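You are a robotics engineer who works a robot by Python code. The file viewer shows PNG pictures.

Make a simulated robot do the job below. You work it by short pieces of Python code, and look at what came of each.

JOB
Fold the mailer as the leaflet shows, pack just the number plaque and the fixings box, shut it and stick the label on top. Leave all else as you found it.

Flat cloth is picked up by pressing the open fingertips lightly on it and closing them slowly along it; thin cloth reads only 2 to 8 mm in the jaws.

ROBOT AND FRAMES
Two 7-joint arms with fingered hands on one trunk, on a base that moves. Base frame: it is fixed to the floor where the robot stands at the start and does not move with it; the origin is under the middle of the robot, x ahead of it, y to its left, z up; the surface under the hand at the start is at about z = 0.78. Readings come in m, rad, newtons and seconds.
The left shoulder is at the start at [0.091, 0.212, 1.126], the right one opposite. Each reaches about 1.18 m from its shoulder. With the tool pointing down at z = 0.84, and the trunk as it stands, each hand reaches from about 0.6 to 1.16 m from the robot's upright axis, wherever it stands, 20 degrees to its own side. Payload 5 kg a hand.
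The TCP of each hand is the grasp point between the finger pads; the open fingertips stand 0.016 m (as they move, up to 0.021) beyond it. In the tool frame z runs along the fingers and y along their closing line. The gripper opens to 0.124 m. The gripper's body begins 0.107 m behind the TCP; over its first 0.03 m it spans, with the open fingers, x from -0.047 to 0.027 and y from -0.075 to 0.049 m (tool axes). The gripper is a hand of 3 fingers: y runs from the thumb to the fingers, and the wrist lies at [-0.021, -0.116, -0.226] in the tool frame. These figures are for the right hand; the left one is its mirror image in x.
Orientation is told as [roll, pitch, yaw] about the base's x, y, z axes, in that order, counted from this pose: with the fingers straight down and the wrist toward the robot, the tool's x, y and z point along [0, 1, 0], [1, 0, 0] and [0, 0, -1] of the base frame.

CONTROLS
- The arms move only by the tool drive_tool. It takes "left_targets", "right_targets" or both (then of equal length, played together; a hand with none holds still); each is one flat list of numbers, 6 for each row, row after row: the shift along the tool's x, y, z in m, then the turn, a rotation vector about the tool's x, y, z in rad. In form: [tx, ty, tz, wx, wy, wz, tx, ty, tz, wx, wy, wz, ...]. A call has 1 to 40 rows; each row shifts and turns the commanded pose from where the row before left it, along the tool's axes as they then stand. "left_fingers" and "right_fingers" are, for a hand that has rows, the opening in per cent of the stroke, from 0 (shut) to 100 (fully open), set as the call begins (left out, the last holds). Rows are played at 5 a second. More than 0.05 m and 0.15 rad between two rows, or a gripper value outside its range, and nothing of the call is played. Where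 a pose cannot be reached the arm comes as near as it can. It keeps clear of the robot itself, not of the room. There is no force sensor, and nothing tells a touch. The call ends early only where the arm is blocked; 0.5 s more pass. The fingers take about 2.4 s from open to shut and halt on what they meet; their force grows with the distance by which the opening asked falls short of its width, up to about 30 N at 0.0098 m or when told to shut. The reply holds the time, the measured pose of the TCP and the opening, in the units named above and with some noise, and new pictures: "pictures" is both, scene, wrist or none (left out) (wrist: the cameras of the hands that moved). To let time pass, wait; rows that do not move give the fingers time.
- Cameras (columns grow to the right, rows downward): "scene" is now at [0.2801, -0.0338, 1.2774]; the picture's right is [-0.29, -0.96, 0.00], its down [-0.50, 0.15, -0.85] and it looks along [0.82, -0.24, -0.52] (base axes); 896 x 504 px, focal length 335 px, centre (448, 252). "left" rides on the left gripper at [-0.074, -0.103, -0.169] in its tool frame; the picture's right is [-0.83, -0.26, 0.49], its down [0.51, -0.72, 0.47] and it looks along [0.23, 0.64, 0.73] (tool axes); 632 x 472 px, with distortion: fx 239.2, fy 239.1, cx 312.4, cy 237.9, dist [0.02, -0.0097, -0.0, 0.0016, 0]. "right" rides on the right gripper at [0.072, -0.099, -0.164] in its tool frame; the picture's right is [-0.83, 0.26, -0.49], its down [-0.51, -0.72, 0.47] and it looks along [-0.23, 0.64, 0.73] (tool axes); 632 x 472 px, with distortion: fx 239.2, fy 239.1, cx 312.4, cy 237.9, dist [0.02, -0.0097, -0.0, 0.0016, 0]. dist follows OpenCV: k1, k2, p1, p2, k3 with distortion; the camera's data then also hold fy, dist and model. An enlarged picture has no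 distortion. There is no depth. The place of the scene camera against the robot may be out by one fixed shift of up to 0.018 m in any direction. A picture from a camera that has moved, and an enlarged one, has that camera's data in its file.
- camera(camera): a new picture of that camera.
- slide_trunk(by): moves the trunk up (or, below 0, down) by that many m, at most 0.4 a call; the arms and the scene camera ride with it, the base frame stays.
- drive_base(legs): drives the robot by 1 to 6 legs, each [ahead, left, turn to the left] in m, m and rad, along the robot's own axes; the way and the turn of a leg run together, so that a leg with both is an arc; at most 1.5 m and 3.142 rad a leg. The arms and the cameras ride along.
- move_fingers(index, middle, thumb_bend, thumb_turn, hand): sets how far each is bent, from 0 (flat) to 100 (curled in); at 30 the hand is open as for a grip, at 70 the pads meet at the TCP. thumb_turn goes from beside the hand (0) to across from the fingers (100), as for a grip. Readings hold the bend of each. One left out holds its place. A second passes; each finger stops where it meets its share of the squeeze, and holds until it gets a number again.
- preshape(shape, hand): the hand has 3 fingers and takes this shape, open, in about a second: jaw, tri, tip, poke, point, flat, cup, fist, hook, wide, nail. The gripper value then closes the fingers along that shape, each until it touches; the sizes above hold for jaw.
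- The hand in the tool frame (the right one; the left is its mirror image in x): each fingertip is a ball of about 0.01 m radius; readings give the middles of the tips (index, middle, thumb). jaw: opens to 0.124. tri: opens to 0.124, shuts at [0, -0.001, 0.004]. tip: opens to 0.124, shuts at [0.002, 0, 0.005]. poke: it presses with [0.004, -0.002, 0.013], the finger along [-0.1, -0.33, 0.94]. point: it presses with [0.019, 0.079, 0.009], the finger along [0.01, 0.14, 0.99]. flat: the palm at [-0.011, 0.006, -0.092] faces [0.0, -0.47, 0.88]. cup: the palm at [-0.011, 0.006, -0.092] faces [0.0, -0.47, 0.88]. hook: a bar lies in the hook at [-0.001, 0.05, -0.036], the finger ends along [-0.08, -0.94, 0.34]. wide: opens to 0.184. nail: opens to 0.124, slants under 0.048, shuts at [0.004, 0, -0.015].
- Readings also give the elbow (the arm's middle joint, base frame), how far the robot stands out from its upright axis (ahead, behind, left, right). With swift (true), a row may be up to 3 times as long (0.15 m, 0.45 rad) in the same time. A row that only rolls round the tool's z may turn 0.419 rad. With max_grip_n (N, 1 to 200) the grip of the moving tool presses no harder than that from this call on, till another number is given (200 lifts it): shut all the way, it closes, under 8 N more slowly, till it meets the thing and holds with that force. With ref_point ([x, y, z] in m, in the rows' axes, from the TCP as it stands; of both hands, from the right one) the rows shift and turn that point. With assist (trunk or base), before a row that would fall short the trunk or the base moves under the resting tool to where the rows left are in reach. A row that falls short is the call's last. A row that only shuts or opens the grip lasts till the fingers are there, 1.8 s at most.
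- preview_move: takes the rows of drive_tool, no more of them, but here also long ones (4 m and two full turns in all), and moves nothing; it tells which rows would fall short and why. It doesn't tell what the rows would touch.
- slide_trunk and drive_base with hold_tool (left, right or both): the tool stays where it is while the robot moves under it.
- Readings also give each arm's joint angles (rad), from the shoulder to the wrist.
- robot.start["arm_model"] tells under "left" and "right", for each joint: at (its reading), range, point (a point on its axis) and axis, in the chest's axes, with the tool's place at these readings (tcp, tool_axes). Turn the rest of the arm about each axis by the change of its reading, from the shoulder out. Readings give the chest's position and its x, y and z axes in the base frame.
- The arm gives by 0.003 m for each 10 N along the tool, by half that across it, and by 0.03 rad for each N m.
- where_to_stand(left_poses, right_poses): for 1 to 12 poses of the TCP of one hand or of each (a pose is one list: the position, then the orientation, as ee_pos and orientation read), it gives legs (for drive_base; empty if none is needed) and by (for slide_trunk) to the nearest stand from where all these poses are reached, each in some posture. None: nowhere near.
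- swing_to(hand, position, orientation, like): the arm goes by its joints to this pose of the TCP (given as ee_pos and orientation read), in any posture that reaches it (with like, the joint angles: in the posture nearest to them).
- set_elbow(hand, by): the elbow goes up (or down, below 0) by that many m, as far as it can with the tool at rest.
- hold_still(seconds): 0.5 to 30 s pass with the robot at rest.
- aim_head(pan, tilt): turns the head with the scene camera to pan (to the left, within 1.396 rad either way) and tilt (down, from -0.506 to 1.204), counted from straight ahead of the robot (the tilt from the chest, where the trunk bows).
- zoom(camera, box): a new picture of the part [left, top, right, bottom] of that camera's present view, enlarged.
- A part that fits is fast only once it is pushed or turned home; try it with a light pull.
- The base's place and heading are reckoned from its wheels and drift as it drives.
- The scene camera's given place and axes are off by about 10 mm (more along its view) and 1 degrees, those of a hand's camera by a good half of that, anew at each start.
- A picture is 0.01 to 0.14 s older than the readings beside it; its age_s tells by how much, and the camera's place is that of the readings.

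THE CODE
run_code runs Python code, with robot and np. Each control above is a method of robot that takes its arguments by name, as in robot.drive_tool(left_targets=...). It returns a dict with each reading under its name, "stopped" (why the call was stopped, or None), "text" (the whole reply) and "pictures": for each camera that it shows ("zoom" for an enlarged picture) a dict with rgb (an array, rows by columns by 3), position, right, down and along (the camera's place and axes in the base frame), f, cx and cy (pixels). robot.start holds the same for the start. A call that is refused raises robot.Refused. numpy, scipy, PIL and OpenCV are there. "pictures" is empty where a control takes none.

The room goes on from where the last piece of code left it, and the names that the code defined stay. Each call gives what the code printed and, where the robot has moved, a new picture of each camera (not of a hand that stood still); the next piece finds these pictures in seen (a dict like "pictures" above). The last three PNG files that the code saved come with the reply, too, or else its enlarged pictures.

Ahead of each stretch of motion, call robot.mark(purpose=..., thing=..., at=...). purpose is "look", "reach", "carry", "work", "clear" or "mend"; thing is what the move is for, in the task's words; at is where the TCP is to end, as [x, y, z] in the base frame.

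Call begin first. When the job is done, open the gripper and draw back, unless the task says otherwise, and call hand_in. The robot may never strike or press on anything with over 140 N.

Request:
begin()

```text
The code runs in /workdir/runs/start0.
clock: 0.0
left_ee_pos: [0.6863, 0.1122, 0.9097]
left_orientation: [0.001, -0.001, 0.0]
left_gripper_width: 0.1236
left_shape: jaw
left_bend: [30.0, 30.0, 30.0, 97.0]
left_fingertips: [[-0.0081, 0.0707, 0.0041], [0.016, 0.0711, 0.0039], [-0.0003, -0.0721, 0.0021]]
left_joint angles: [1.314, 0.422, -0.496, 2.194, 0.45, -2.011, 0.714]
left_elbow: [0.4109, 0.3917, 0.8146]
right_ee_pos: [0.6641, -0.3819, 0.9094]
right_orientation: [0.001, 0.0, -0.002]
right_gripper_width: 0.1237
right_shape: jaw
right_bend: [30.0, 30.0, 30.0, 97.0]
right_fingertips: [[0.0087, 0.0709, 0.0041], [-0.0153, 0.0718, 0.0049], [0.0009, -0.0723, 0.0026]]
right_joint angles: [0.176, 2.053, 0.197, 2.169, 1.169, -0.698, 1.103]
right_elbow: [0.2189, -0.6362, 1.3196]
trunk travel left (down, up): [-0.317, 0.246]
robot x, y, heading: [-0.0004, 0.0014, 0.001]
stands out: [0.781, 0.291, 0.481, 0.729]
chest position: [0.0759, 0.0002, 1.1369]
chest axes: [[0.8275, 0.0, -0.5615], [0.0, 1.0, 0.0], [0.5615, 0.0, 0.8275]]
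head pan, tilt: [-0.29, 0.548]
at 0 s; pictures: scene, right, left
```

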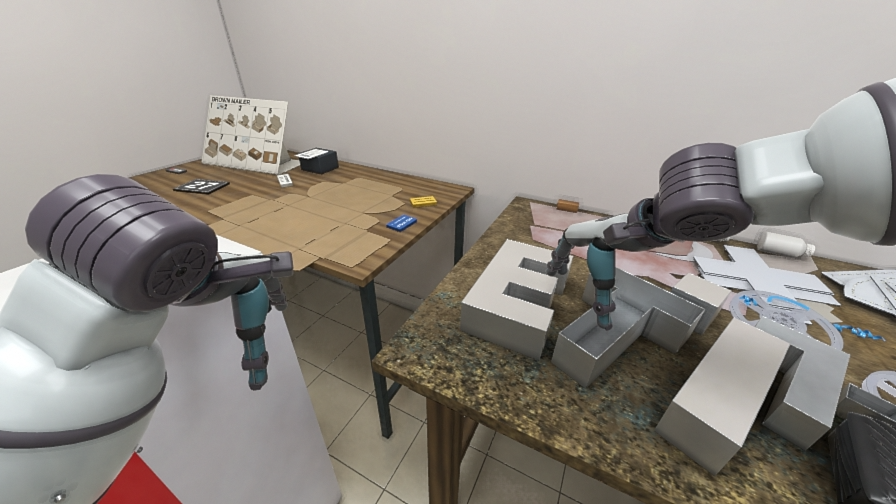

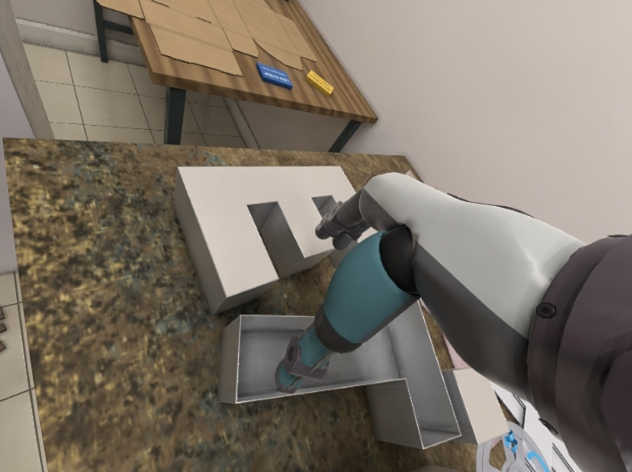

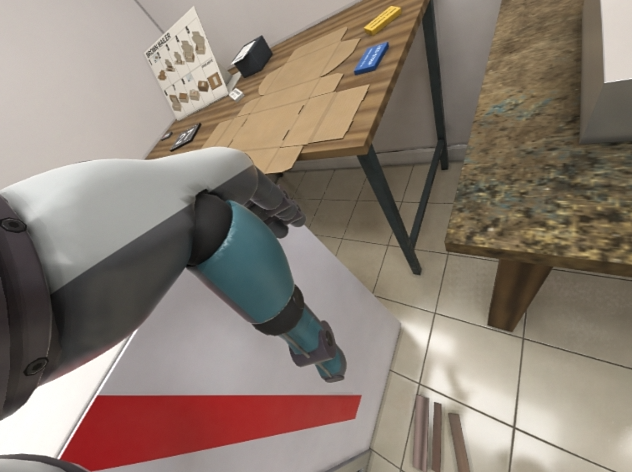

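```python
import json
print(robot.start.keys())
print(robot.start['arm_model'])
for k,v in robot.start['pictures'].items():
    print(k,{a:(b if a!='rgb' else b.shape) for a,b in v.items()})
from PIL import Image
def save(p,name):
    Image.fromarray(p['rgb']).save(name)
r=robot.zoom(camera='scene',box=[180,88,310,178]); save(r['pictures']['zoom'],'z1.png')
r=robot.zoom(camera='scene',box=[120,130,480,310]); save(r['pictures']['zoom'],'z2.png')
print(r['text'])
```

```text
dict_keys(['stopped', 'text', 'clock', 'left_ee_pos', 'left_orientation', 'left_gripper_width', 'left_shape', 'left_bend', 'left_fingertips', 'left_joint angles', 'left_elbow', 'right_ee_pos', 'right_orientation', 'right_gripper_width', 'right_shape', 'right_bend', 'right_fingertips', 'right_joint angles', 'right_elbow', 'trunk travel left (down, up)', 'robot x, y, heading', 'stands out', 'chest position', 'chest axes', 'head pan, tilt', 'pictures', 'arm_model'])
{'left': {'at': [1.31511, 0.42272, -0.4962, 2.1944, 0.45099, -2.00992, 0.71297], 'range': [[-1.15192, 2.96706], [-0.40143, 2.56563], [-2.56563, 2.56563], [0.03491, 2.51327], [-2.86234, 2.86234], [-2.00713, 2.00713], [-3.00197, 3.00197]], 'point': [[0.02, 0.1279, 0.0], [0.02, 0.2117, 0.0], [0.1466, 0.2706, -0.0331], [0.4569, 0.3924, -0.0816], [0.4656, 0.3116, 0.0395], [0.4111, 0.1338, 0.2753], [0.4632, 0.1338, 0.2575]], 'axis': [[0.0, -1.0, 0.0], [0.2529, 0.0, 0.9675], [-0.8823, -0.4103, 0.2306], [0.2287, -0.802, -0.5518], [0.1813, 0.592, -0.7853], [-0.2111, -0.7565, -0.619], [-0.9465, 0.0, 0.3228]], 'slides': [False, False, False, False, False, False, False], 'tcp': [0.6336, 0.1125, 0.1537], 'tool_axes': [[0.0, 1.0, -0.0001], [0.8274, 0.0001, 0.5617], [0.5617, -0.0001, -0.8274]]}, 'right': {'at': [0.17593, 2.05163, 0.19705, 2.16892, 1.16989,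 -0.69883, 1.10357], 'range': [[-1.15192, 2.96706], [-0.40143, 2.56563], [-2.56563, 2.56563], [0.03491, 2.51327], [-2.86234, 2.86234], [-2.00713, 2.00713], [-3.00197, 3.00197]], 'point': [[0.02, -0.128, 0.0], [0.02, -0.2117, 0.0], [0.0084, -0.339, 0.0654], [0.0148, -0.6326, 0.2302], [0.147, -0.576, 0.2544], [0.3927, -0.4036, 0.2624], [0.4448, -0.4036, 0.2446]], 'axis': [[0.0, -1.0, 0.0], [-0.9846, 0.0, -0.1751], [-0.081, -0.8866, 0.4554], [-0.345, 0.4536, 0.8217], [0.8183, 0.5741, 0.0267], [0.2886, -0.4506, 0.8448], [0.9462, -0.0002, -0.3234]], 'slides': [False, False, False, False, False, False, False], 'tcp': [0.6151, -0.3823, 0.1407], 'tool_axes': [[0.0003, 1.0, 0.0001], [0.8278, -0.0003, 0.5611], [0.5611, -0.0001, -0.8278]]}}
scene {'position': array([ 0.2801, -0.0338,  1.2774]), 'right': array([-0.2865, -0.9581,  0.    ]), 'down': array([-0.4991,  0.1492, -0.8536]), 'along': array([ 0.8178, -0.2445, -0.521 ]), 'f': 335.0, 'cx': 448.0, 'cy': 252.0, 'age_s': 0.04, 'rgb': (504, 896, 3)}
right {'position': array([ 0.5628, -0.3095,  1.073 ]), 'right': array([ 0.2625, -0.8298,  0.4923]), 'down': array([-0.7219, -0.5074, -0.4705]), 'along': array([ 0.6402, -0.2319, -0.7323]), 'f': 239.2, 'cx': 312.4, 'cy': 237.9, 'fy': 239.1, 'dist': array([ 0.02  , -0.0097, -0.    ,  0.0016,  0.    ]), 'model': 'radial', 'age_s': 0.029, 'rgb': (472, 632, 3)}
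left {'position': array([0.5825, 0.0379, 1.0778]), 'right': array([-0.2618, -0.8301, -0.4924]), 'down': array([-0.7214,  0.5072, -0.4715]), 'along': array([ 0.6411,  0.2318, -0.7316]), 'f': 239.2, 'cx': 312.4, 'cy': 237.9, 'fy': 239.1, 'dist': array([ 0.02  , -0.0097, -0.    ,  0.0016,  0.    ]), 'model': 'radial', 'age_s': 0.051, 'rgb': (472, 632, 3)}
2.49 times; it has an f, cx and cy of its own
at 0 s; pictures: z1.png, z2.png
```

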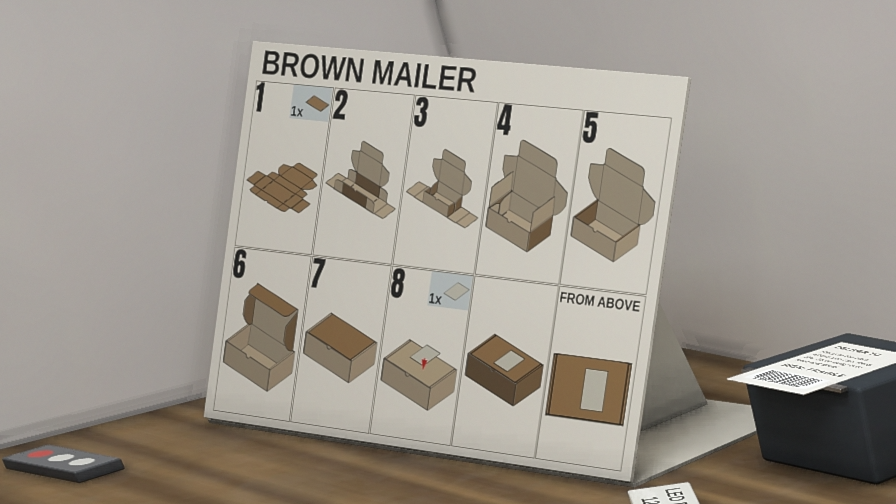

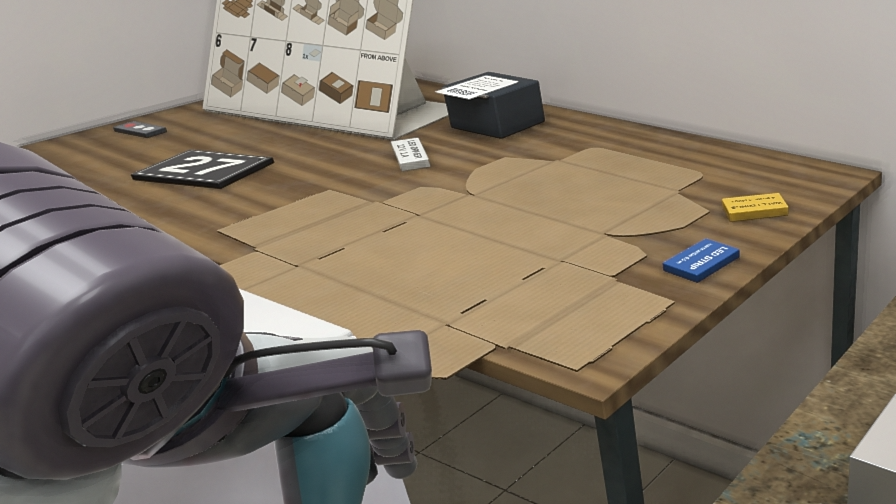

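```python
r=robot.zoom(camera='scene',box=[203,98,248,143]); save(r['pictures']['zoom'],'z1.png')
r=robot.zoom(camera='scene',box=[240,100,290,145]); save(r['pictures']['zoom'],'z2.png')
r=robot.zoom(camera='scene',box=[200,128,285,174]); save(r['pictures']['zoom'],'z3.png')
print(r['text'])
```

```text
10.54 times; it has an f, cx and cy of its own
at 0 s; pictures: z1.png, z2.png, z3.png
```

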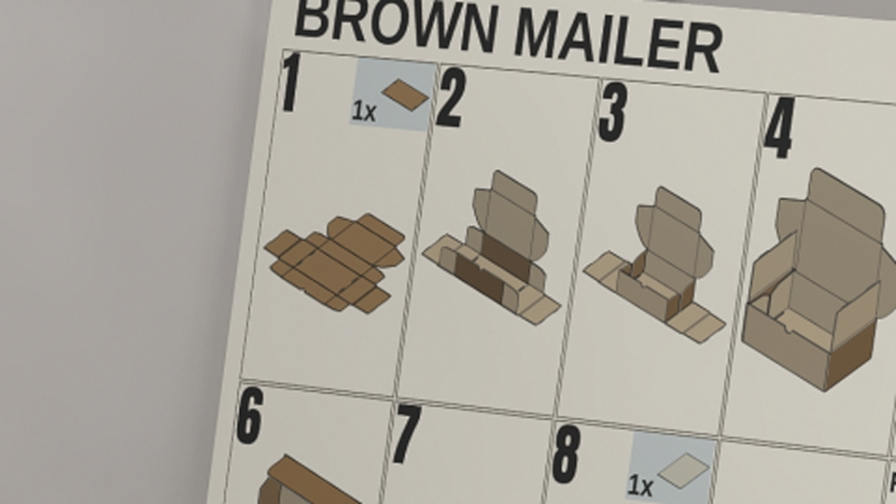

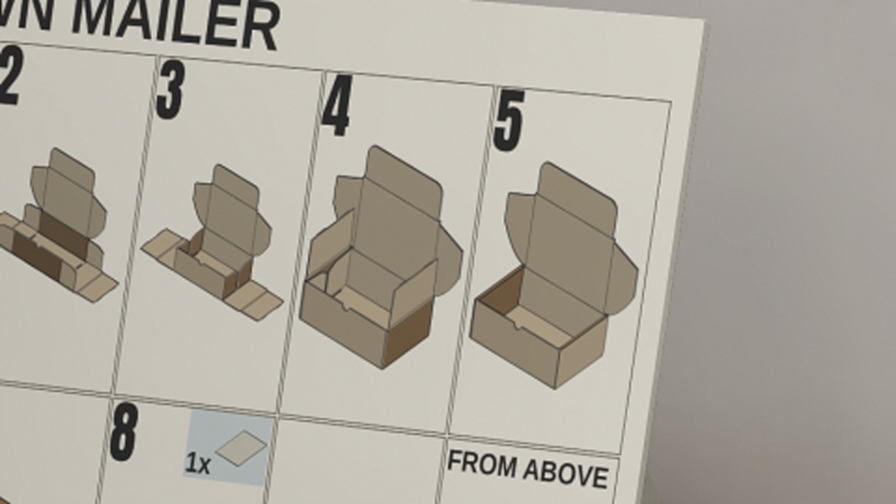

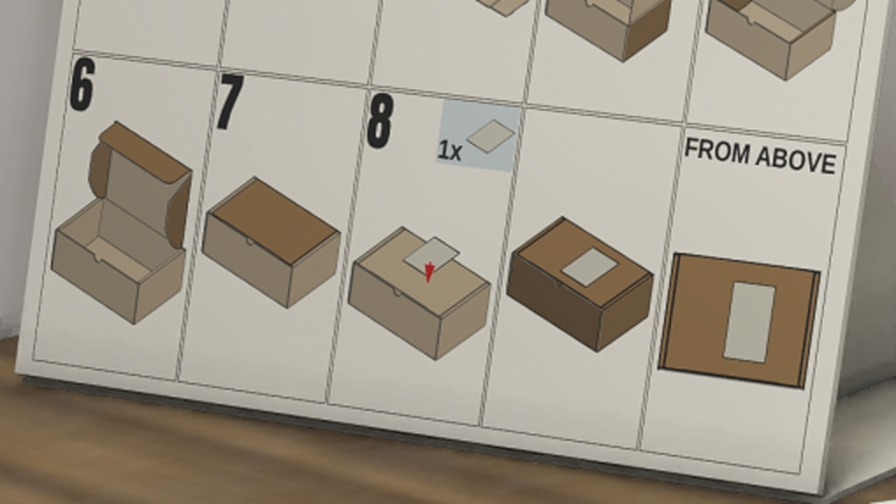

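```python
import cv2
def ray(p,u,v):
    if 'dist' in p and p.get('dist') is not None:
        K=np.array([[p['f'],0,p['cx']],[0,p.get('fy',p['f']),p['cy']],[0,0,1.]])
        x,y=cv2.undistortPoints(np.array([[[u,v]]],float),K,np.array(p['dist'],float))[0,0]
    else:
        x,y=(u-p['cx'])/p['f'],(v-p['cy'])/p['f']
    d=np.array(p['along'])+x*np.array(p['right'])+y*np.array(p['down'])
    return np.array(p['position']),d/np.linalg.norm(d)
def onz(p,u,v,z):
    o,d=ray(p,u,v); return o+d*(z-o[2])/d[2]
def tri(*obs):
    A=np.zeros((3,3));b=np.zeros(3);R=[]
    for p,u,v in obs:
        o,d=ray(p,u,v);M=np.eye(3)-np.outer(d,d);A+=M;b+=M@o;R.append((o,M))
    X=np.linalg.solve(A,b)
    return X,[round(float(np.linalg.norm(M@(X-o))),4) for o,M in R]
def proj(p,X):
    X=np.atleast_2d(np.array(X,float))-p['position']
    c=np.stack([X@p['right'],X@p['down'],X@p['along']],1)
    x,y=c[:,0]/c[:,2],c[:,1]/c[:,2]
    if p.get('dist') is not None:
        k1,k2,p1,p2,k3=p['dist'];r2=x*x+y*y;s=1+k1*r2+k2*r2*r2+k3*r2**3
        x,y=x*s+2*p1*x*y+p2*(r2+2*x*x),y*s+p1*(r2+2*y*y)+2*p2*x*y
    return np.stack([p['cx']+p['f']*x,p['cy']+p.get('fy',p['f'])*y],1)
np.set_printoptions(precision=4,suppress=True,linewidth=150)
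S=robot.start['pictures']
print('corner',tri((S['scene'],363,279),(S['left'],367,146),(S['right'],152,73)))
print('far corner',tri((S['scene'],474,187),(S['right'],378,118)))
print('blue',tri((S['scene'],402,221),(S['left'],372,57),(S['right'],274,74)))
print('legfoot',tri((S['scene'],387,437),(S['left'],418,274)))
for n,(u,v) in dict(c=(363,279),fr=(474,187),fl=(130,177),bl=(285,147),plaque=(200,186),label=(312,153)).items(): print(n,onz(S['scene'],u,v,0.78))
for n,(u,v) in dict(a=(342,495),b=(387,437)).items(): print(n,onz(S['scene'],u,v,0))
print('A frame',onz(S['left'],401,323,0),onz(S['left'],371,448,0),tri((S['scene'],342,495),(S['left'],401,323)))
for n,(u,v) in dict(a=(373,360),b=(516,196),c=(640,503)).items(): print(n,onz(S['scene'],u,v,0.78))
r=robot.zoom(camera='scene',box=[0,170,440,504]); save(r['pictures']['zoom'],'z1.png')
r=robot.zoom(camera='left',box=[130,0,440,200]); save(r['pictures']['zoom'],'z2.png')
```

```text
corner (array([ 0.9716, -0.0287,  0.7779]), [0.0167, 0.0018, 0.0158])
far corner (array([ 1.4356, -0.4808,  0.7967]), [0.0199, 0.0199])
blue (array([ 1.2222, -0.1643,  0.7947]), [0.0198, 0.0026, 0.0172])
legfoot (array([ 0.984 , -0.0176,  0.1009]), [0.0017, 0.0017])
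c [ 0.9972 -0.0248  0.78  ]
fr [ 1.5291 -0.5206  0.78  ]
fl [2.0917 0.9185 0.78  ]
bl [2.4656 0.3095 0.78  ]
plaque [1.8706 0.58   0.78  ]
label [2.282 0.152 0.78 ]
a [0.8923 0.1532 0.    ]
b [ 1.0451 -0.0179  0.    ]
A frame [0.8715 0.1436 0.    ] [0.5404 0.4421 0.    ] (array([0.8434, 0.1358, 0.103 ]), [0.0023, 0.0023])
a [ 0.7306 -0.0225  0.78  ]
b [ 1.3886 -0.6438  0.78  ]
c [ 0.4   -0.326  0.78 ]
at 0 s; pictures: z1.png, z2.png
```

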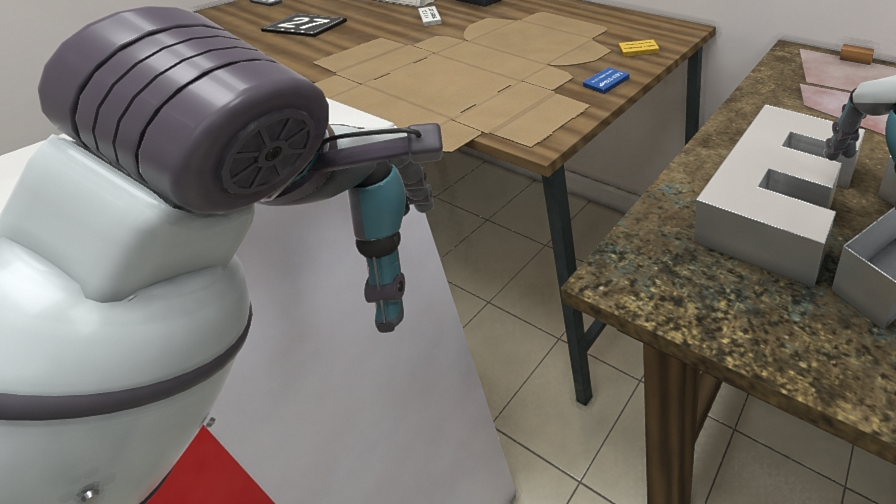

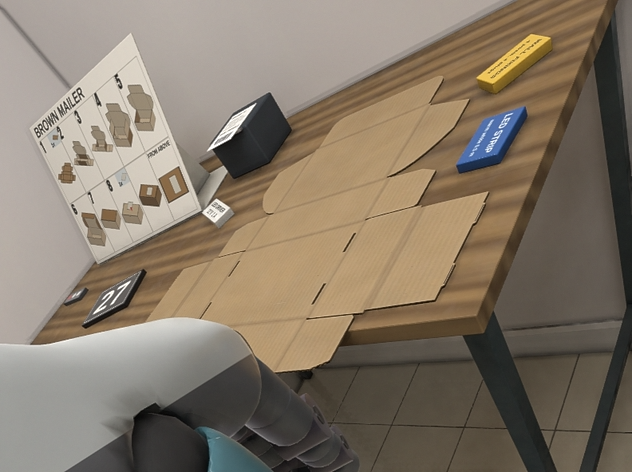

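```python
robot.mark(purpose='look',thing='way to the mailer table',at=[0.686,0.112,0.91])
r=robot.aim_head(pan=0.95,tilt=0.55); P1=r['pictures']['scene']; save(P1,'p1.png')
print(r['text'])
```

```text
clock: 1.8
left_ee_pos: [0.6863, 0.1122, 0.9097]
left_orientation: [0.001, -0.001, 0.0]
left_gripper_width: 0.1236
left_shape: jaw
left_bend: [30.0, 30.0, 30.0, 97.0]
left_fingertips: [[-0.0081, 0.0707, 0.0041], [0.016, 0.0711, 0.0039], [-0.0003, -0.0721, 0.0021]]
left_joint angles: [1.316, 0.422, -0.496, 2.194, 0.45, -2.011, 0.714]
left_elbow: [0.4109, 0.3917, 0.8146]
right_ee_pos: [0.6641, -0.3819, 0.9093]
right_orientation: [0.001, 0.0, -0.002]
right_gripper_width: 0.1236
right_shape: jaw
right_bend: [30.0, 30.0, 30.0, 97.0]
right_fingertips: [[0.0087, 0.0709, 0.0041], [-0.0153, 0.0718, 0.0049], [0.0009, -0.0723, 0.0026]]
right_joint angles: [0.176, 2.053, 0.197, 2.169, 1.169, -0.698, 1.103]
right_elbow: [0.2189, -0.6362, 1.3196]
trunk travel left (down, up): [-0.317, 0.246]
robot x, y, heading: [-0.0004, 0.0014, 0.001]
stands out: [0.781, 0.291, 0.481, 0.729]
chest position: [0.0759, 0.0002, 1.1369]
chest axes: [[0.8275, 0.0, -0.5615], [0.0, 1.0, 0.0], [0.5615, 0.0, 0.8275]]
head pan, tilt: [0.948, 0.55]
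at 2 s; pictures: scene, p1.png
```

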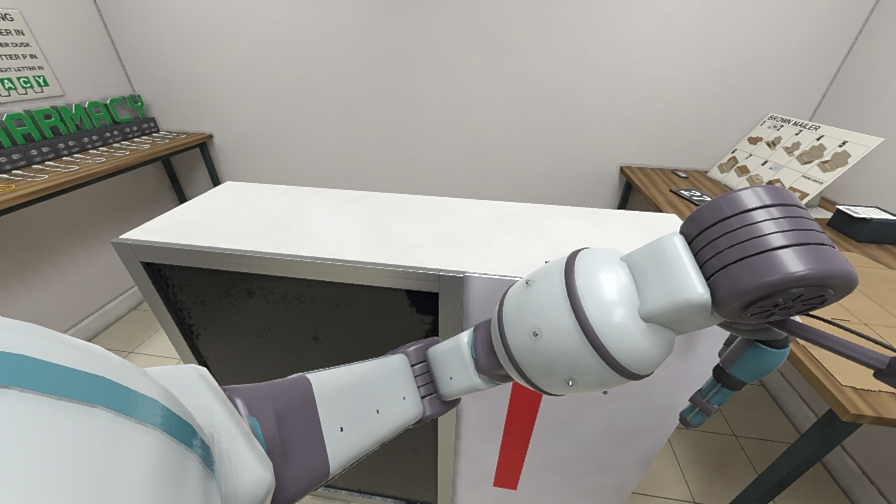

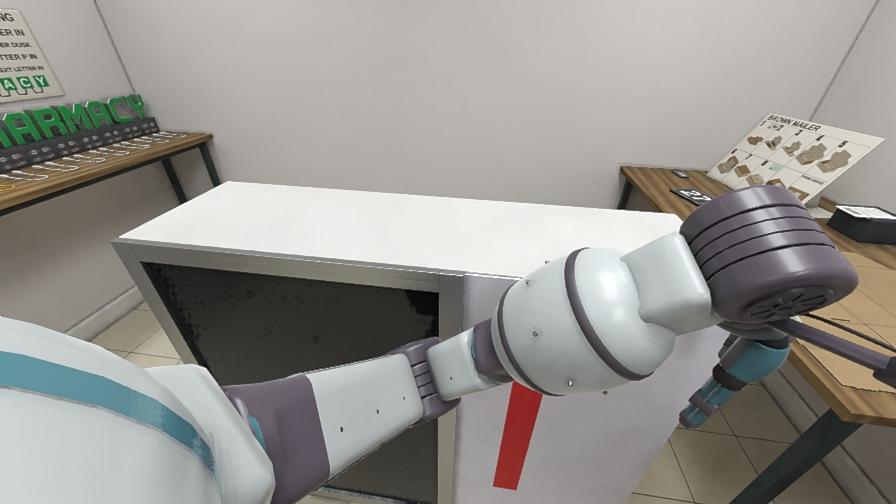

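```python
print({a:(b if a!='rgb' else b.shape) for a,b in P1.items()})
A=np.array([0.875,0.145]);B=np.array([0.5404,0.4421]);e=(B-A)/np.linalg.norm(B-A);n=np.array([e[1],-e[0]]);print(e,n)
def onplane(p,u,v,P0,N):
    o,d=ray(p,u,v);N=np.array(N,float);return o+d*((np.array(P0)-o)@N)/(d@N)
for uv in [(111,240),(464,273),(450,503),(190,362)]:
    print(uv,onplane(P1,*uv,[*A,0],[*n,0]))
X=onplane(P1,111,240,[*A,0],[*n,0]);h=X[2]
for uv in [(228,181),(674,214)]: print(uv,onz(P1,*uv,h))
print('S',onz(S['scene'],252,250,h),onz(S['scene'],215,234,h))
for uv in [(620,166),(850,414),(213,134),(0,207),(140,132)]: print('tab',uv,onz(P1,*uv,.78))
for uv in [(60,345),(140,305),(100,335)]: print('floor',uv,onz(P1,*uv,0))
print(tri((P1,850,414),(S['scene'],363,279)),tri((P1,680,173),(S['scene'],176,170)))
r=robot.zoom(camera='scene',box=[0,80,330,400]); save(r['pictures']['zoom'],'z1.png')
r=robot.zoom(camera='scene',box=[600,90,896,290]); save(r['pictures']['zoom'],'z2.png')
```

```text
{'position': array([0.2358, 0.0959, 1.2772]), 'right': array([ 0.8126, -0.5828,  0.    ]), 'down': array([-0.3047, -0.4248, -0.8525]), 'along': array([ 0.4968,  0.6927, -0.5228]), 'f': 335.0, 'cx': 448.0, 'cy': 252.0, 'age_s': 0.037, 'rgb': (504, 896, 3)}
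[-0.7478  0.664 ] [0.664  0.7478]
(111, 240) [0.0484 0.879  0.9794]
(464, 273) [0.5262 0.4547 0.9532]
(450, 503) [0.5105 0.4687 0.11  ]
(190, 362) [0.0589 0.8696 0.6574]
(228, 181) [0.2599 1.1106 0.9794]
(674, 214) [0.9904 0.339  0.9794]
S [0.8511 0.1483 0.9794] [0.9349 0.2258 0.9794]
tab (620, 166) [1.8589 0.9179 0.78  ]
tab (850, 414) [ 0.9401 -0.0169  0.78  ]
tab (213, 134) [0.312  2.8915 0.78  ]
tab (0, 207) [-0.4327  1.9581  0.78  ]
tab (140, 132) [-0.087   3.2532  0.78  ]
floor (60, 345) [-0.6537  2.1977  0.    ]
floor (140, 305) [-0.3439  2.3512  0.    ]
floor (100, 335) [-0.4999  2.1715  0.    ]
(array([ 0.9873, -0.0239,  0.7668]), [0.0165, 0.0165]) (array([1.9189, 0.6681, 0.82  ]), [0.0211, 0.0211])
at 2 s; pictures: z1.png, z2.png
```

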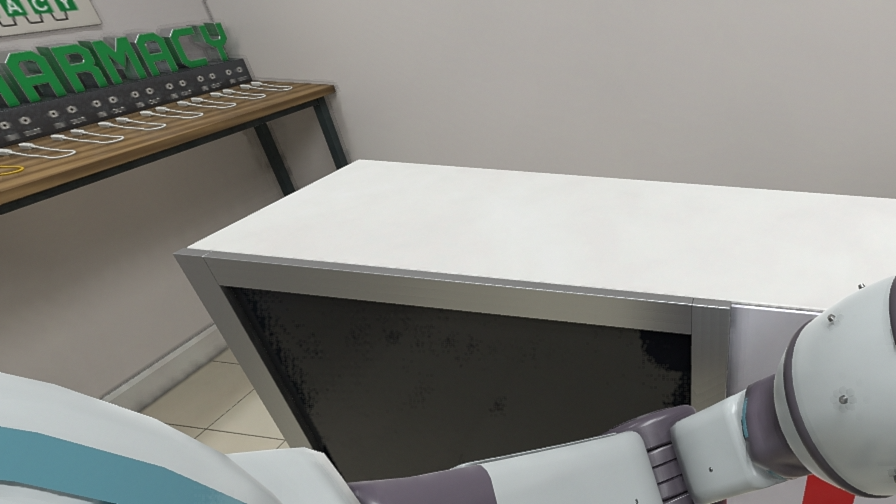

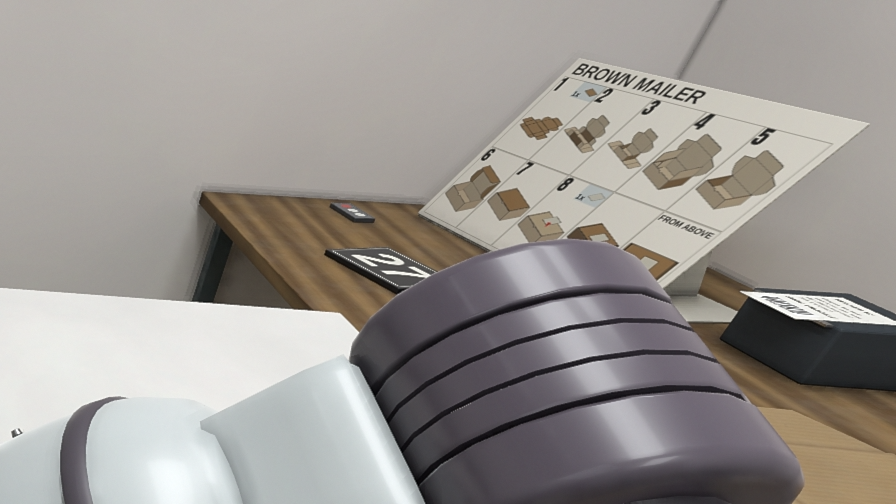

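```python
robot.mark(purpose='look',thing='floor round the sign box',at=[0.686,0.112,0.91])
r=robot.aim_head(pan=1.39,tilt=0.55); P2=r['pictures']['scene']
print({a:(b if a!='rgb' else b.shape) for a,b in P2.items()})
```

```text
{'position': array([0.1882, 0.1161, 1.2772]), 'right': array([ 0.9837, -0.1796,  0.    ]), 'down': array([-0.0939, -0.5143, -0.8525]), 'along': array([ 0.1531,  0.8386, -0.5228]), 'f': 335.0, 'cx': 448.0, 'cy': 252.0, 'age_s': 0.028, 'rgb': (504, 896, 3)}
at 3 s; pictures: scene
```

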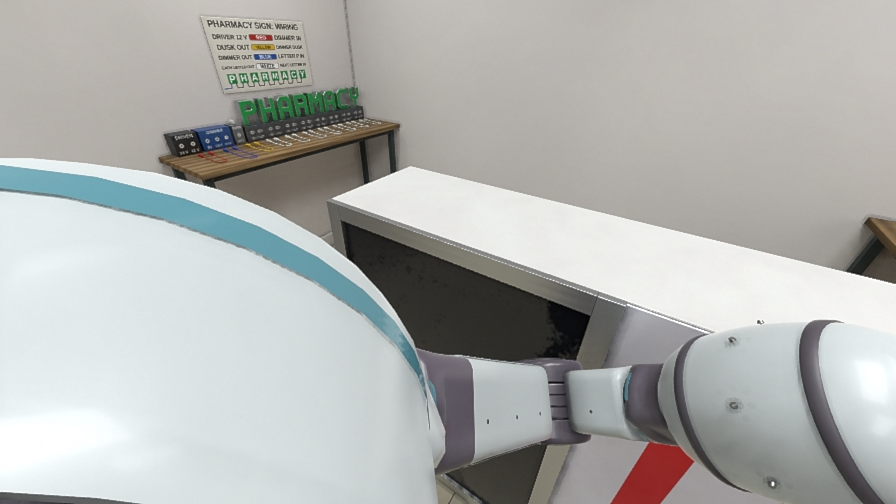

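```python
import time
U=np.array([0.73,-0.683]);W=np.array([0.683,0.73])
def uw(X): return np.round([X[:2]@U,X[:2]@W,X[2]],3)
for uv in [(185,170),(160,157),(400,124)]: print('tab',uv,uw(onz(P2,*uv,.78)))
print(uw(tri((P2,400,124),(P1,213,134))[0]))
for uv in [(327,201),(410,166)]: print('box',uv,uw(onz(P2,*uv,.97)))
robot.mark(purpose='reach',thing='mailer table',at=[0.686,0.112,1.12])
r=robot.slide_trunk(by=0.2); print(r['text'])
```

```text
tab (185, 170) [-1.826  0.846  0.78 ]
tab (160, 157) [-2.178  0.879  0.78 ]
tab (400, 124) [-1.681  2.25   0.78 ]
[-1.451  1.985  0.853]
box (327, 201) [-0.573  0.673  0.97 ]
box (410, 166) [-0.578  0.99   0.97 ]
clock: 6.2
left_ee_pos: [0.6867, 0.112, 1.1084]
left_orientation: [0.0, 0.002, 0.002]
left_gripper_width: 0.1235
left_shape: jaw
left_bend: [30.0, 30.0, 30.0, 97.0]
left_fingertips: [[-0.0081, 0.0707, 0.0041], [0.0166, 0.0711, 0.0051], [-0.0003, -0.0721, 0.0021]]
left_joint angles: [1.019, 0.356, -0.457, 2.059, 0.386, -1.95, 0.606]
left_elbow: [0.3667, 0.3631, 1.0144]
right_ee_pos: [0.6643, -0.3819, 1.1058]
right_orientation: [0.0, 0.005, -0.001]
right_gripper_width: 0.1236
right_shape: jaw
right_bend: [30.0, 30.0, 30.0, 97.0]
right_fingertips: [[0.0087, 0.0709, 0.0041], [-0.0153, 0.0718, 0.0049], [0.0009, -0.0723, 0.0026]]
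right_joint angles: [-0.291, 2.121, 0.316, 2.042, 1.218, -0.648, 1.08]
right_elbow: [0.2115, -0.6148, 1.5313]
trunk travel left (down, up): [-0.517, 0.046]
robot x, y, heading: [-0.0003, 0.0014, 0.001]
stands out: [0.782, 0.26, 0.449, 0.711]
chest position: [0.0213, -0.0011, 1.3384]
chest axes: [[0.9574, 0.0001, -0.2888], [0.0, 1.0, 0.0002], [0.2888, -0.0002, 0.9574]]
head pan, tilt: [1.391, 0.55]
at 6 s; pictures: scene, right, left
```

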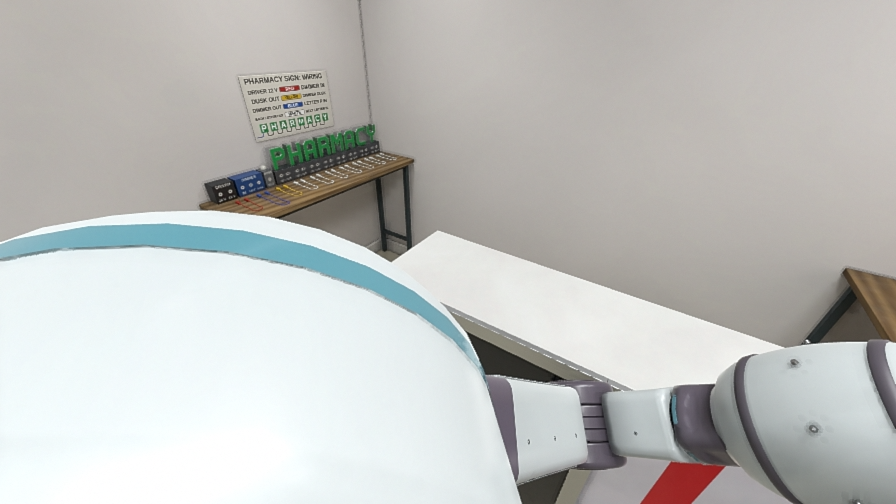

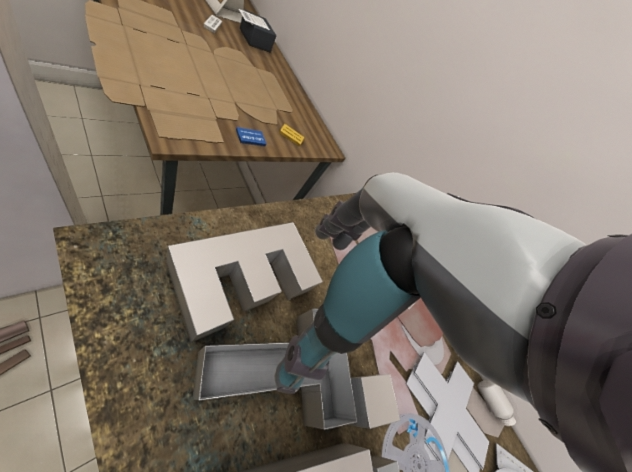

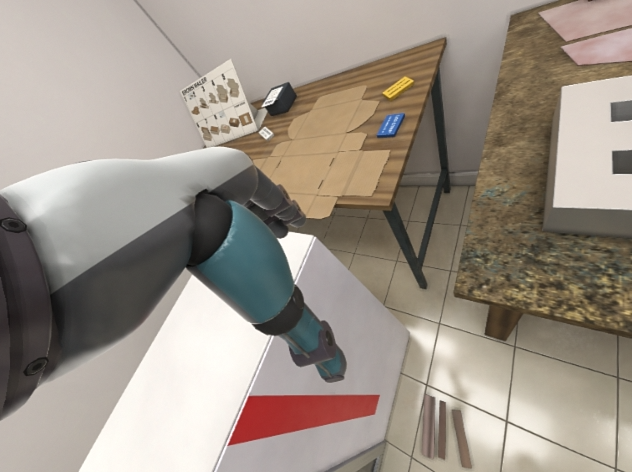

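```python
S2=dict(seen)
for uv in [(430,396),(428,456),(457,411),(466,467),(443,460)]: print('stick',onz(S2['left'],*uv,0),uw(onz(S2['left'],*uv,0)))
print(tri((S2['left'],391,204),(S2['right'],154,153),(S['left'],367,146),(S['right'],152,73)))
print(tri((S2['left'],314,235),(S['scene'],252,250)))
print(onz(S2['left'],409,340,0))
r=robot.zoom(camera='right',box=[70,0,360,200]); save(r['pictures']['zoom'],'z1.png'); Z0=r['pictures']['zoom']
r=robot.zoom(camera='left',box=[370,60,430,145]); save(r['pictures']['zoom'],'z2.png')
r=robot.zoom(camera='right',box=[230,110,320,160]); save(r['pictures']['zoom'],'z3.png')
```

```text
stick [0.6192 0.1982 0.    ] [0.317 0.568 0.   ]
stick [0.4544 0.3079 0.    ] [0.121 0.535 0.   ]
stick [0.5482 0.1314 0.    ] [0.31 0.47 0.  ]
stick [0.399  0.1983 0.    ] [0.156 0.417 0.   ]
stick [0.4326 0.2623 0.    ] [0.137 0.487 0.   ]
(array([ 0.9738, -0.0298,  0.7691]), [0.0079, 0.0027, 0.0052, 0.0103])
(array([0.8354, 0.1336, 0.9886]), [0.0092, 0.0092])
[0.8377 0.1669 0.    ]
at 6 s; pictures: z1.png, z2.png, z3.png
```

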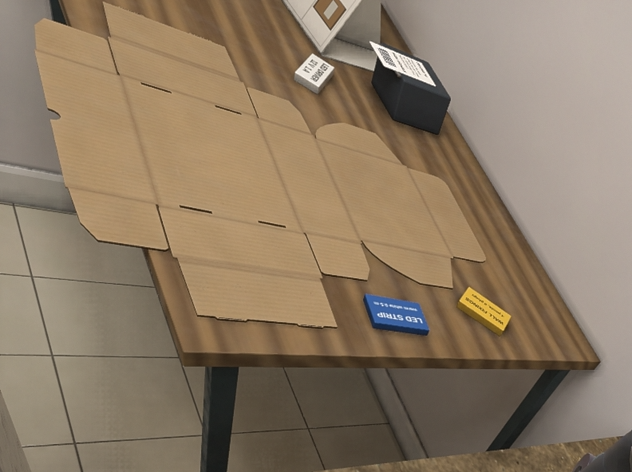

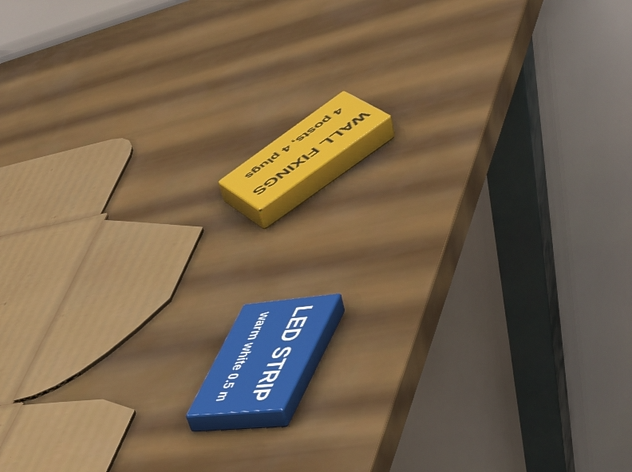

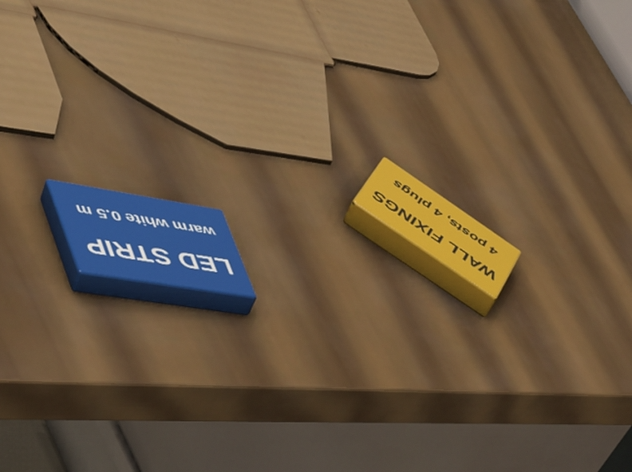

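```python
robot.mark(purpose='reach',thing='mailer table',at=[-0.05,0.62,1.11])
robot.aim_head(pan=0.5,tilt=0.7)
r=robot.drive_base(legs=[[-0.1,0.0,0.3],[0,0,1.15]]); print(r['text']); P3=r['pictures']['scene']
```

```text
clock: 12.2
left_ee_pos: [-0.1308, 0.6782, 1.1104]
left_orientation: [0.001, 0.001, 1.456]
left_gripper_width: 0.1235
left_shape: jaw
left_bend: [30.0, 30.0, 30.0, 97.0]
left_fingertips: [[-0.0081, 0.0707, 0.0041], [0.0166, 0.0711, 0.0051], [-0.0003, -0.0721, 0.0021]]
left_joint angles: [1.021, 0.356, -0.457, 2.061, 0.386, -1.95, 0.606]
left_elbow: [-0.4175, 0.3925, 1.017]
right_ee_pos: [0.3575, 0.5996, 1.1081]
right_orientation: [-0.001, 0.001, 1.457]
right_gripper_width: 0.1236
right_shape: jaw
right_bend: [30.0, 30.0, 30.0, 97.0]
right_fingertips: [[0.0087, 0.0709, 0.0041], [-0.0153, 0.0718, 0.0049], [0.0009, -0.0723, 0.0026]]
right_joint angles: [-0.286, 2.121, 0.316, 2.044, 1.218, -0.649, 1.08]
right_elbow: [0.5328, 0.1247, 1.5312]
trunk travel left (down, up): [-0.517, 0.047]
robot x, y, heading: [-0.1001, -0.0164, 1.455]
stands out: [0.781, 0.26, 0.449, 0.711]
chest position: [-0.095, 0.0061, 1.3385]
chest axes: [[0.1094, 0.9513, -0.2882], [-0.9934, 0.1143, 0.0003], [0.0333, 0.2862, 0.9576]]
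head pan, tilt: [0.501, 0.702]
at 12 s; pictures: scene, right, left
```

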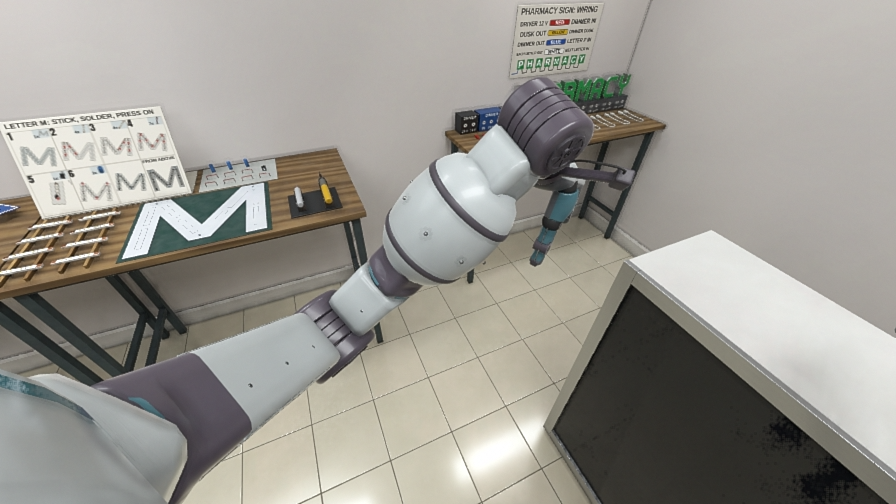

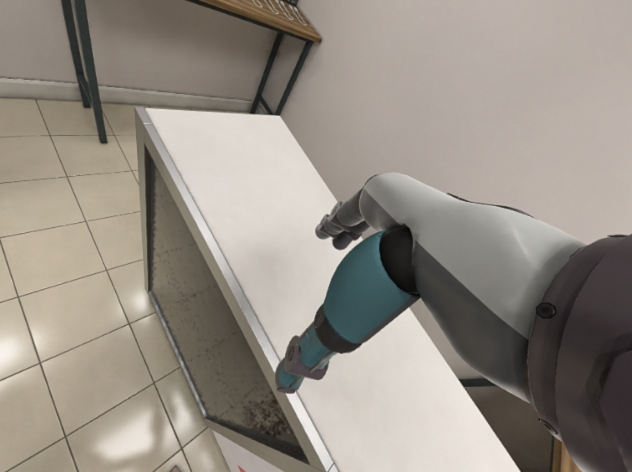

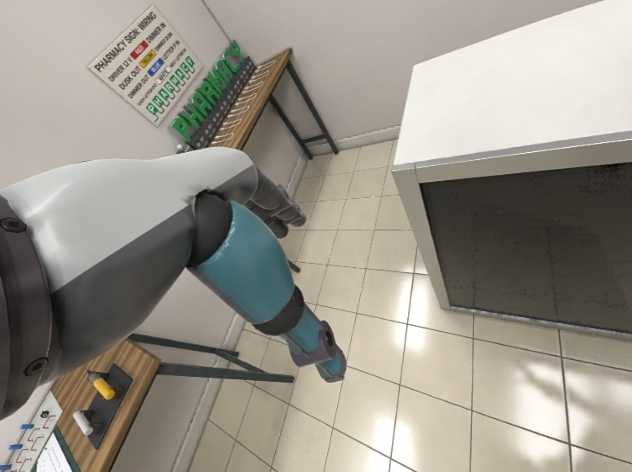

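```python
S3=dict(seen)
for n,uv in dict(boxfoot=(544,427),Mleg=(380,341),Pleg=(470,282),Pleg2=(607,238),wall=(640,252)).items(): print(n,uw(onz(P3,*uv,0)))
for n,uv in dict(Mc=(367,213),Mc2=(0,293),Pc=(666,126)).items(): print(n,uw(onz(P3,*uv,.78)))
for n,uv in dict(b1=(622,261),b2=(711,231),b3=(896,341),b4=(896,480)).items(): print(n,uw(onz(P3,*uv,.98)))
for n,uv in dict(boxfoot=(442,308),Mleg=(293,379),Pleg2=(337,153),wall=(398,138)).items(): print(n,uw(onz(S3['left'],*uv,0)))
print(uw(tri((P3,622,261),(S3['left'],391,168),(S3['right'],135,108))[0]),uw(tri((P3,711,231),(S3['left'],414,66),(S3['right'],280,116))[0]))
print(uw(tri((P3,666,126),(S3['left'],291,47),(S3['right'],322,38))[0]))
```

```text
boxfoot [-0.592  0.66   0.   ]
Mleg [-1.303  0.149  0.   ]
Pleg [-1.488  0.776  0.   ]
Pleg2 [-1.468  1.883  0.   ]
wall [-1.254  1.971  0.   ]
Mc [-1.305  0.204  0.78 ]
Mc2 [-1.34  -0.848  0.78 ]
Pc [-1.474  2.032  0.78 ]
b1 [-0.56  0.63  0.98]
b2 [-0.55   0.923  0.98 ]
b3 [-0.198  0.905  0.98 ]
b4 [-0.096  0.62   0.98 ]
boxfoot [-0.572  0.673  0.   ]
Mleg [-1.257  0.15   0.   ]
Pleg2 [-1.456  1.855  0.   ]
wall [-0.948  1.88   0.   ]
[-0.577  0.681  0.936] [-0.57   0.986  0.94 ]
[-1.344  1.817  0.843]
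at 12 s; pictures: none, as the robot has not moved
```

```python
TH0=np.arctan2(U[1],U[0]); U=np.array([np.cos(TH0),np.sin(TH0)]);W=np.array([-np.sin(TH0),np.cos(TH0)])
def leg(p0,p1):
    th=p1[2]-p0[2];c,s=np.cos(p0[2]),np.sin(p0[2]);d=np.array([[c,s],[-s,c]])@(np.array(p1[:2])-np.array(p0[:2]))
    if abs(th)<1e-4: return [float(d[0]),float(d[1]),float(th)]
    V=np.array([[np.sin(th),-(1-np.cos(th))],[1-np.cos(th),np.sin(th)]])/th
    v=np.linalg.solve(V,d);return [float(v[0]),float(v[1]),float(th)]
def legs_uw(cur,pts):
    L=[];p=list(cur)
    for u,w,h in pts:
        xy=u*U+w*W;q=[xy[0],xy[1],TH0+np.radians(h)];L.append(leg(p,q));p=q
    return L
robot.mark(purpose='reach',thing='mailer table',at=[0.3,1.6,1.11])
robot.aim_head(pan=-0.3,tilt=0.75)
L=legs_uw([-0.1001,-0.0164,1.455],[(-0.75,0.12,115),(-0.99,0.55,90)]);print(L)
r=robot.drive_base(legs=L); print(r['text']); P4=r['pictures']['scene']
```

```text
[[0.5247250362269961, 0.4899183614524739, -0.20001922075291567], [0.4755159706128563, 0.14236869766513363, -0.43633231299858233]]
clock: 21.6
left_ee_pos: [0.0178, 1.6249, 1.1091]
left_orientation: [0.0, 0.0, 0.827]
left_gripper_width: 0.1235
left_shape: jaw
left_bend: [30.0, 30.0, 30.0, 97.0]
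left_fingertips: [[-0.0081, 0.0707, 0.0041], [0.0166, 0.0711, 0.0051], [-0.0003, -0.0721, 0.0021]]
left_joint angles: [1.021, 0.356, -0.457, 2.061, 0.386, -1.951, 0.606]
left_elbow: [-0.3787, 1.5591, 1.0173]
right_ee_pos: [0.3659, 1.2734, 1.1086]
right_orientation: [0.001, 0.002, 0.827]
right_gripper_width: 0.1236
right_shape: jaw
right_bend: [30.0, 30.0, 30.0, 97.0]
right_fingertips: [[0.0087, 0.0709, 0.0041], [-0.0153, 0.0718, 0.0049], [0.0009, -0.0723, 0.0026]]
right_joint angles: [-0.286, 2.121, 0.316, 2.044, 1.218, -0.649, 1.08]
right_elbow: [0.229, 0.7819, 1.5309]
trunk travel left (down, up): [-0.517, 0.047]
robot x, y, heading: [-0.3635, 1.0444, 0.828]
stands out: [0.781, 0.26, 0.449, 0.711]
chest position: [-0.3493, 1.0595, 1.3371]
chest axes: [[0.6486, 0.7045, -0.2881], [-0.7357, 0.6773, 0.0], [0.1952, 0.2119, 0.9576]]
head pan, tilt: [-0.302, 0.749]
at 22 s; pictures: scene, right, left
```

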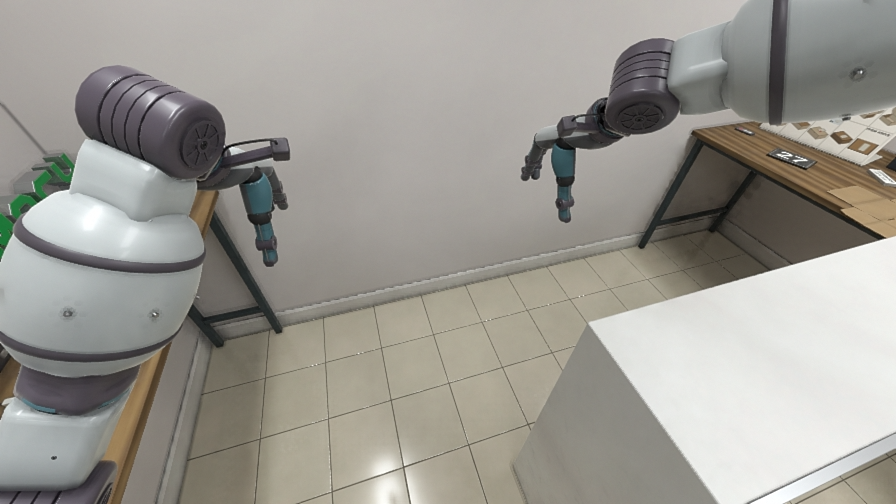

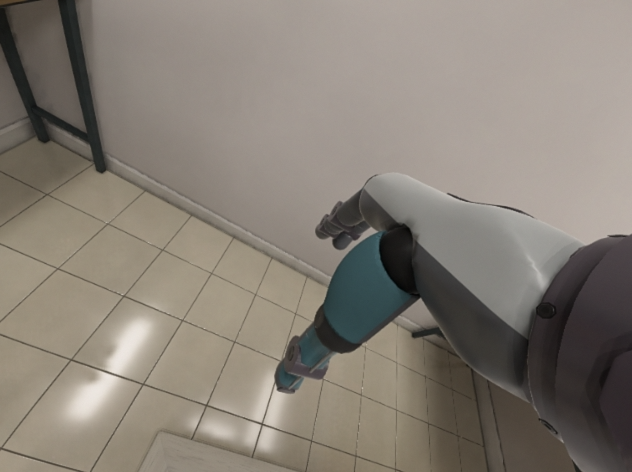

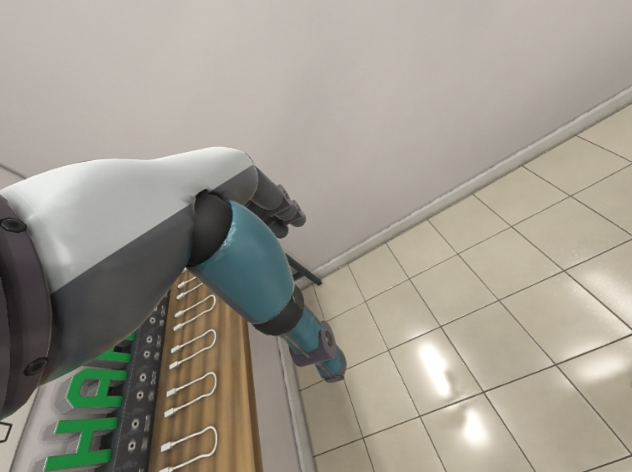

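```python
S4=dict(seen)
print(uw(np.array([-0.3635,1.0444,0])))
for n,uv in dict(w1=(325,316),w2=(480,284),w3=(620,250),boxfoot=(512,463),leg=(642,248),leg2=(712,231),pleg=(279,332)).items(): print(n,uw(onz(P4,*uv,0)))
for n,uv in dict(w1=(350,263),w2=(575,136)).items(): print('L',n,uw(onz(S4['left'],*uv,0)))
for n,uv in dict(w1=(105,168),w2=(305,274)).items(): print('R',n,uw(onz(S4['right'],*uv,0)))
print(uw(tri((P4,589,322),(S4['right'],159,432))[0]))
for h in (.94,.97):
  for n,uv in dict(b1=(589,322),b2=(896,237),b3=(896,451)).items(): print(n,uw(onz(P4,*uv,h)))
for n,uv in dict(c=(693,131),e=(896,238),pl=(791,158)).items(): print(n,uw(onz(P4,*uv,.77)))
```

```text
[-0.979  0.514  0.   ]
w1 [-1.268  1.931 -0.   ]
w2 [-0.388  1.904  0.   ]
w3 [0.591 1.916 0.   ]
boxfoot [-0.598  1.005  0.   ]
leg [0.742 1.891 0.   ]
leg2 [1.33  1.897 0.   ]
pleg [-1.498  1.896  0.   ]
L w1 [-1.254  1.874  0.   ]
L w2 [0.032 1.895 0.   ]
R w1 [-1.47   1.854  0.   ]
R w2 [-0.242  1.898  0.   ]
[-0.613  1.02   0.937]
b1 [-0.578  0.987  0.94 ]
b2 [0.299 0.986 0.94 ]
b3 [-0.284  0.666  0.94 ]
b1 [-0.598  0.971  0.97 ]
b2 [0.23 0.97 0.97]
b3 [-0.321  0.668  0.97 ]
c [0.725 1.934 0.77 ]
e [0.687 1.073 0.77 ]
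pl [0.911 1.576 0.77 ]
at 22 s; pictures: none, as the robot has not moved
```

```python
robot.mark(purpose='reach',thing='mailer table',at=[1.45,0.6,1.11])
L=legs_uw([-0.3635,1.0444,0.828],[(-1.0,1.05,55),(-0.70,1.40,-3),(-0.08,1.41,-8)]);print(L)
r=robot.drive_base(legs=L); print(r['text']); P5=r['pictures']['scene']
```

```text
[[0.5136206088215799, 0.18167283951864258, -0.6202167719495132], [0.44168681196449505, 0.1911231022156343, -1.0122909661567112], [0.6163827511401034, 0.06940034786137454, -0.08726646259971649]]
clock: 31.1
left_ee_pos: [1.42, 0.5992, 1.11]
left_orientation: [0.0, -0.001, -0.898]
left_gripper_width: 0.1235
left_shape: jaw
left_bend: [30.0, 30.0, 30.0, 97.0]
left_fingertips: [[-0.0081, 0.0707, 0.0041], [0.0166, 0.0711, 0.0051], [-0.0003, -0.0721, 0.0021]]
left_joint angles: [1.021, 0.356, -0.457, 2.061, 0.386, -1.951, 0.606]
left_elbow: [1.4153, 1.0049, 1.0136]
right_ee_pos: [1.0196, 0.3067, 1.1091]
right_orientation: [0.0, 0.0, -0.895]
right_gripper_width: 0.1236
right_shape: jaw
right_bend: [30.0, 30.0, 30.0, 97.0]
right_fingertips: [[0.0087, 0.0709, 0.0041], [-0.0153, 0.0718, 0.0049], [0.0009, -0.0723, 0.0026]]
right_joint angles: [-0.286, 2.121, 0.316, 2.044, 1.218, -0.649, 1.08]
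right_elbow: [0.5529, 0.5139, 1.53]
trunk travel left (down, up): [-0.517, 0.047]
robot x, y, heading: [0.9027, 1.0632, -0.899]
stands out: [0.781, 0.26, 0.449, 0.711]
chest position: [0.9144, 1.0462, 1.338]
chest axes: [[0.5984, -0.7477, -0.288], [0.7807, 0.6249, 0.0], [0.18, -0.2248, 0.9576]]
head pan, tilt: [-0.302, 0.749]
cut short: leg 2
at 31 s; pictures: scene, right, left
```

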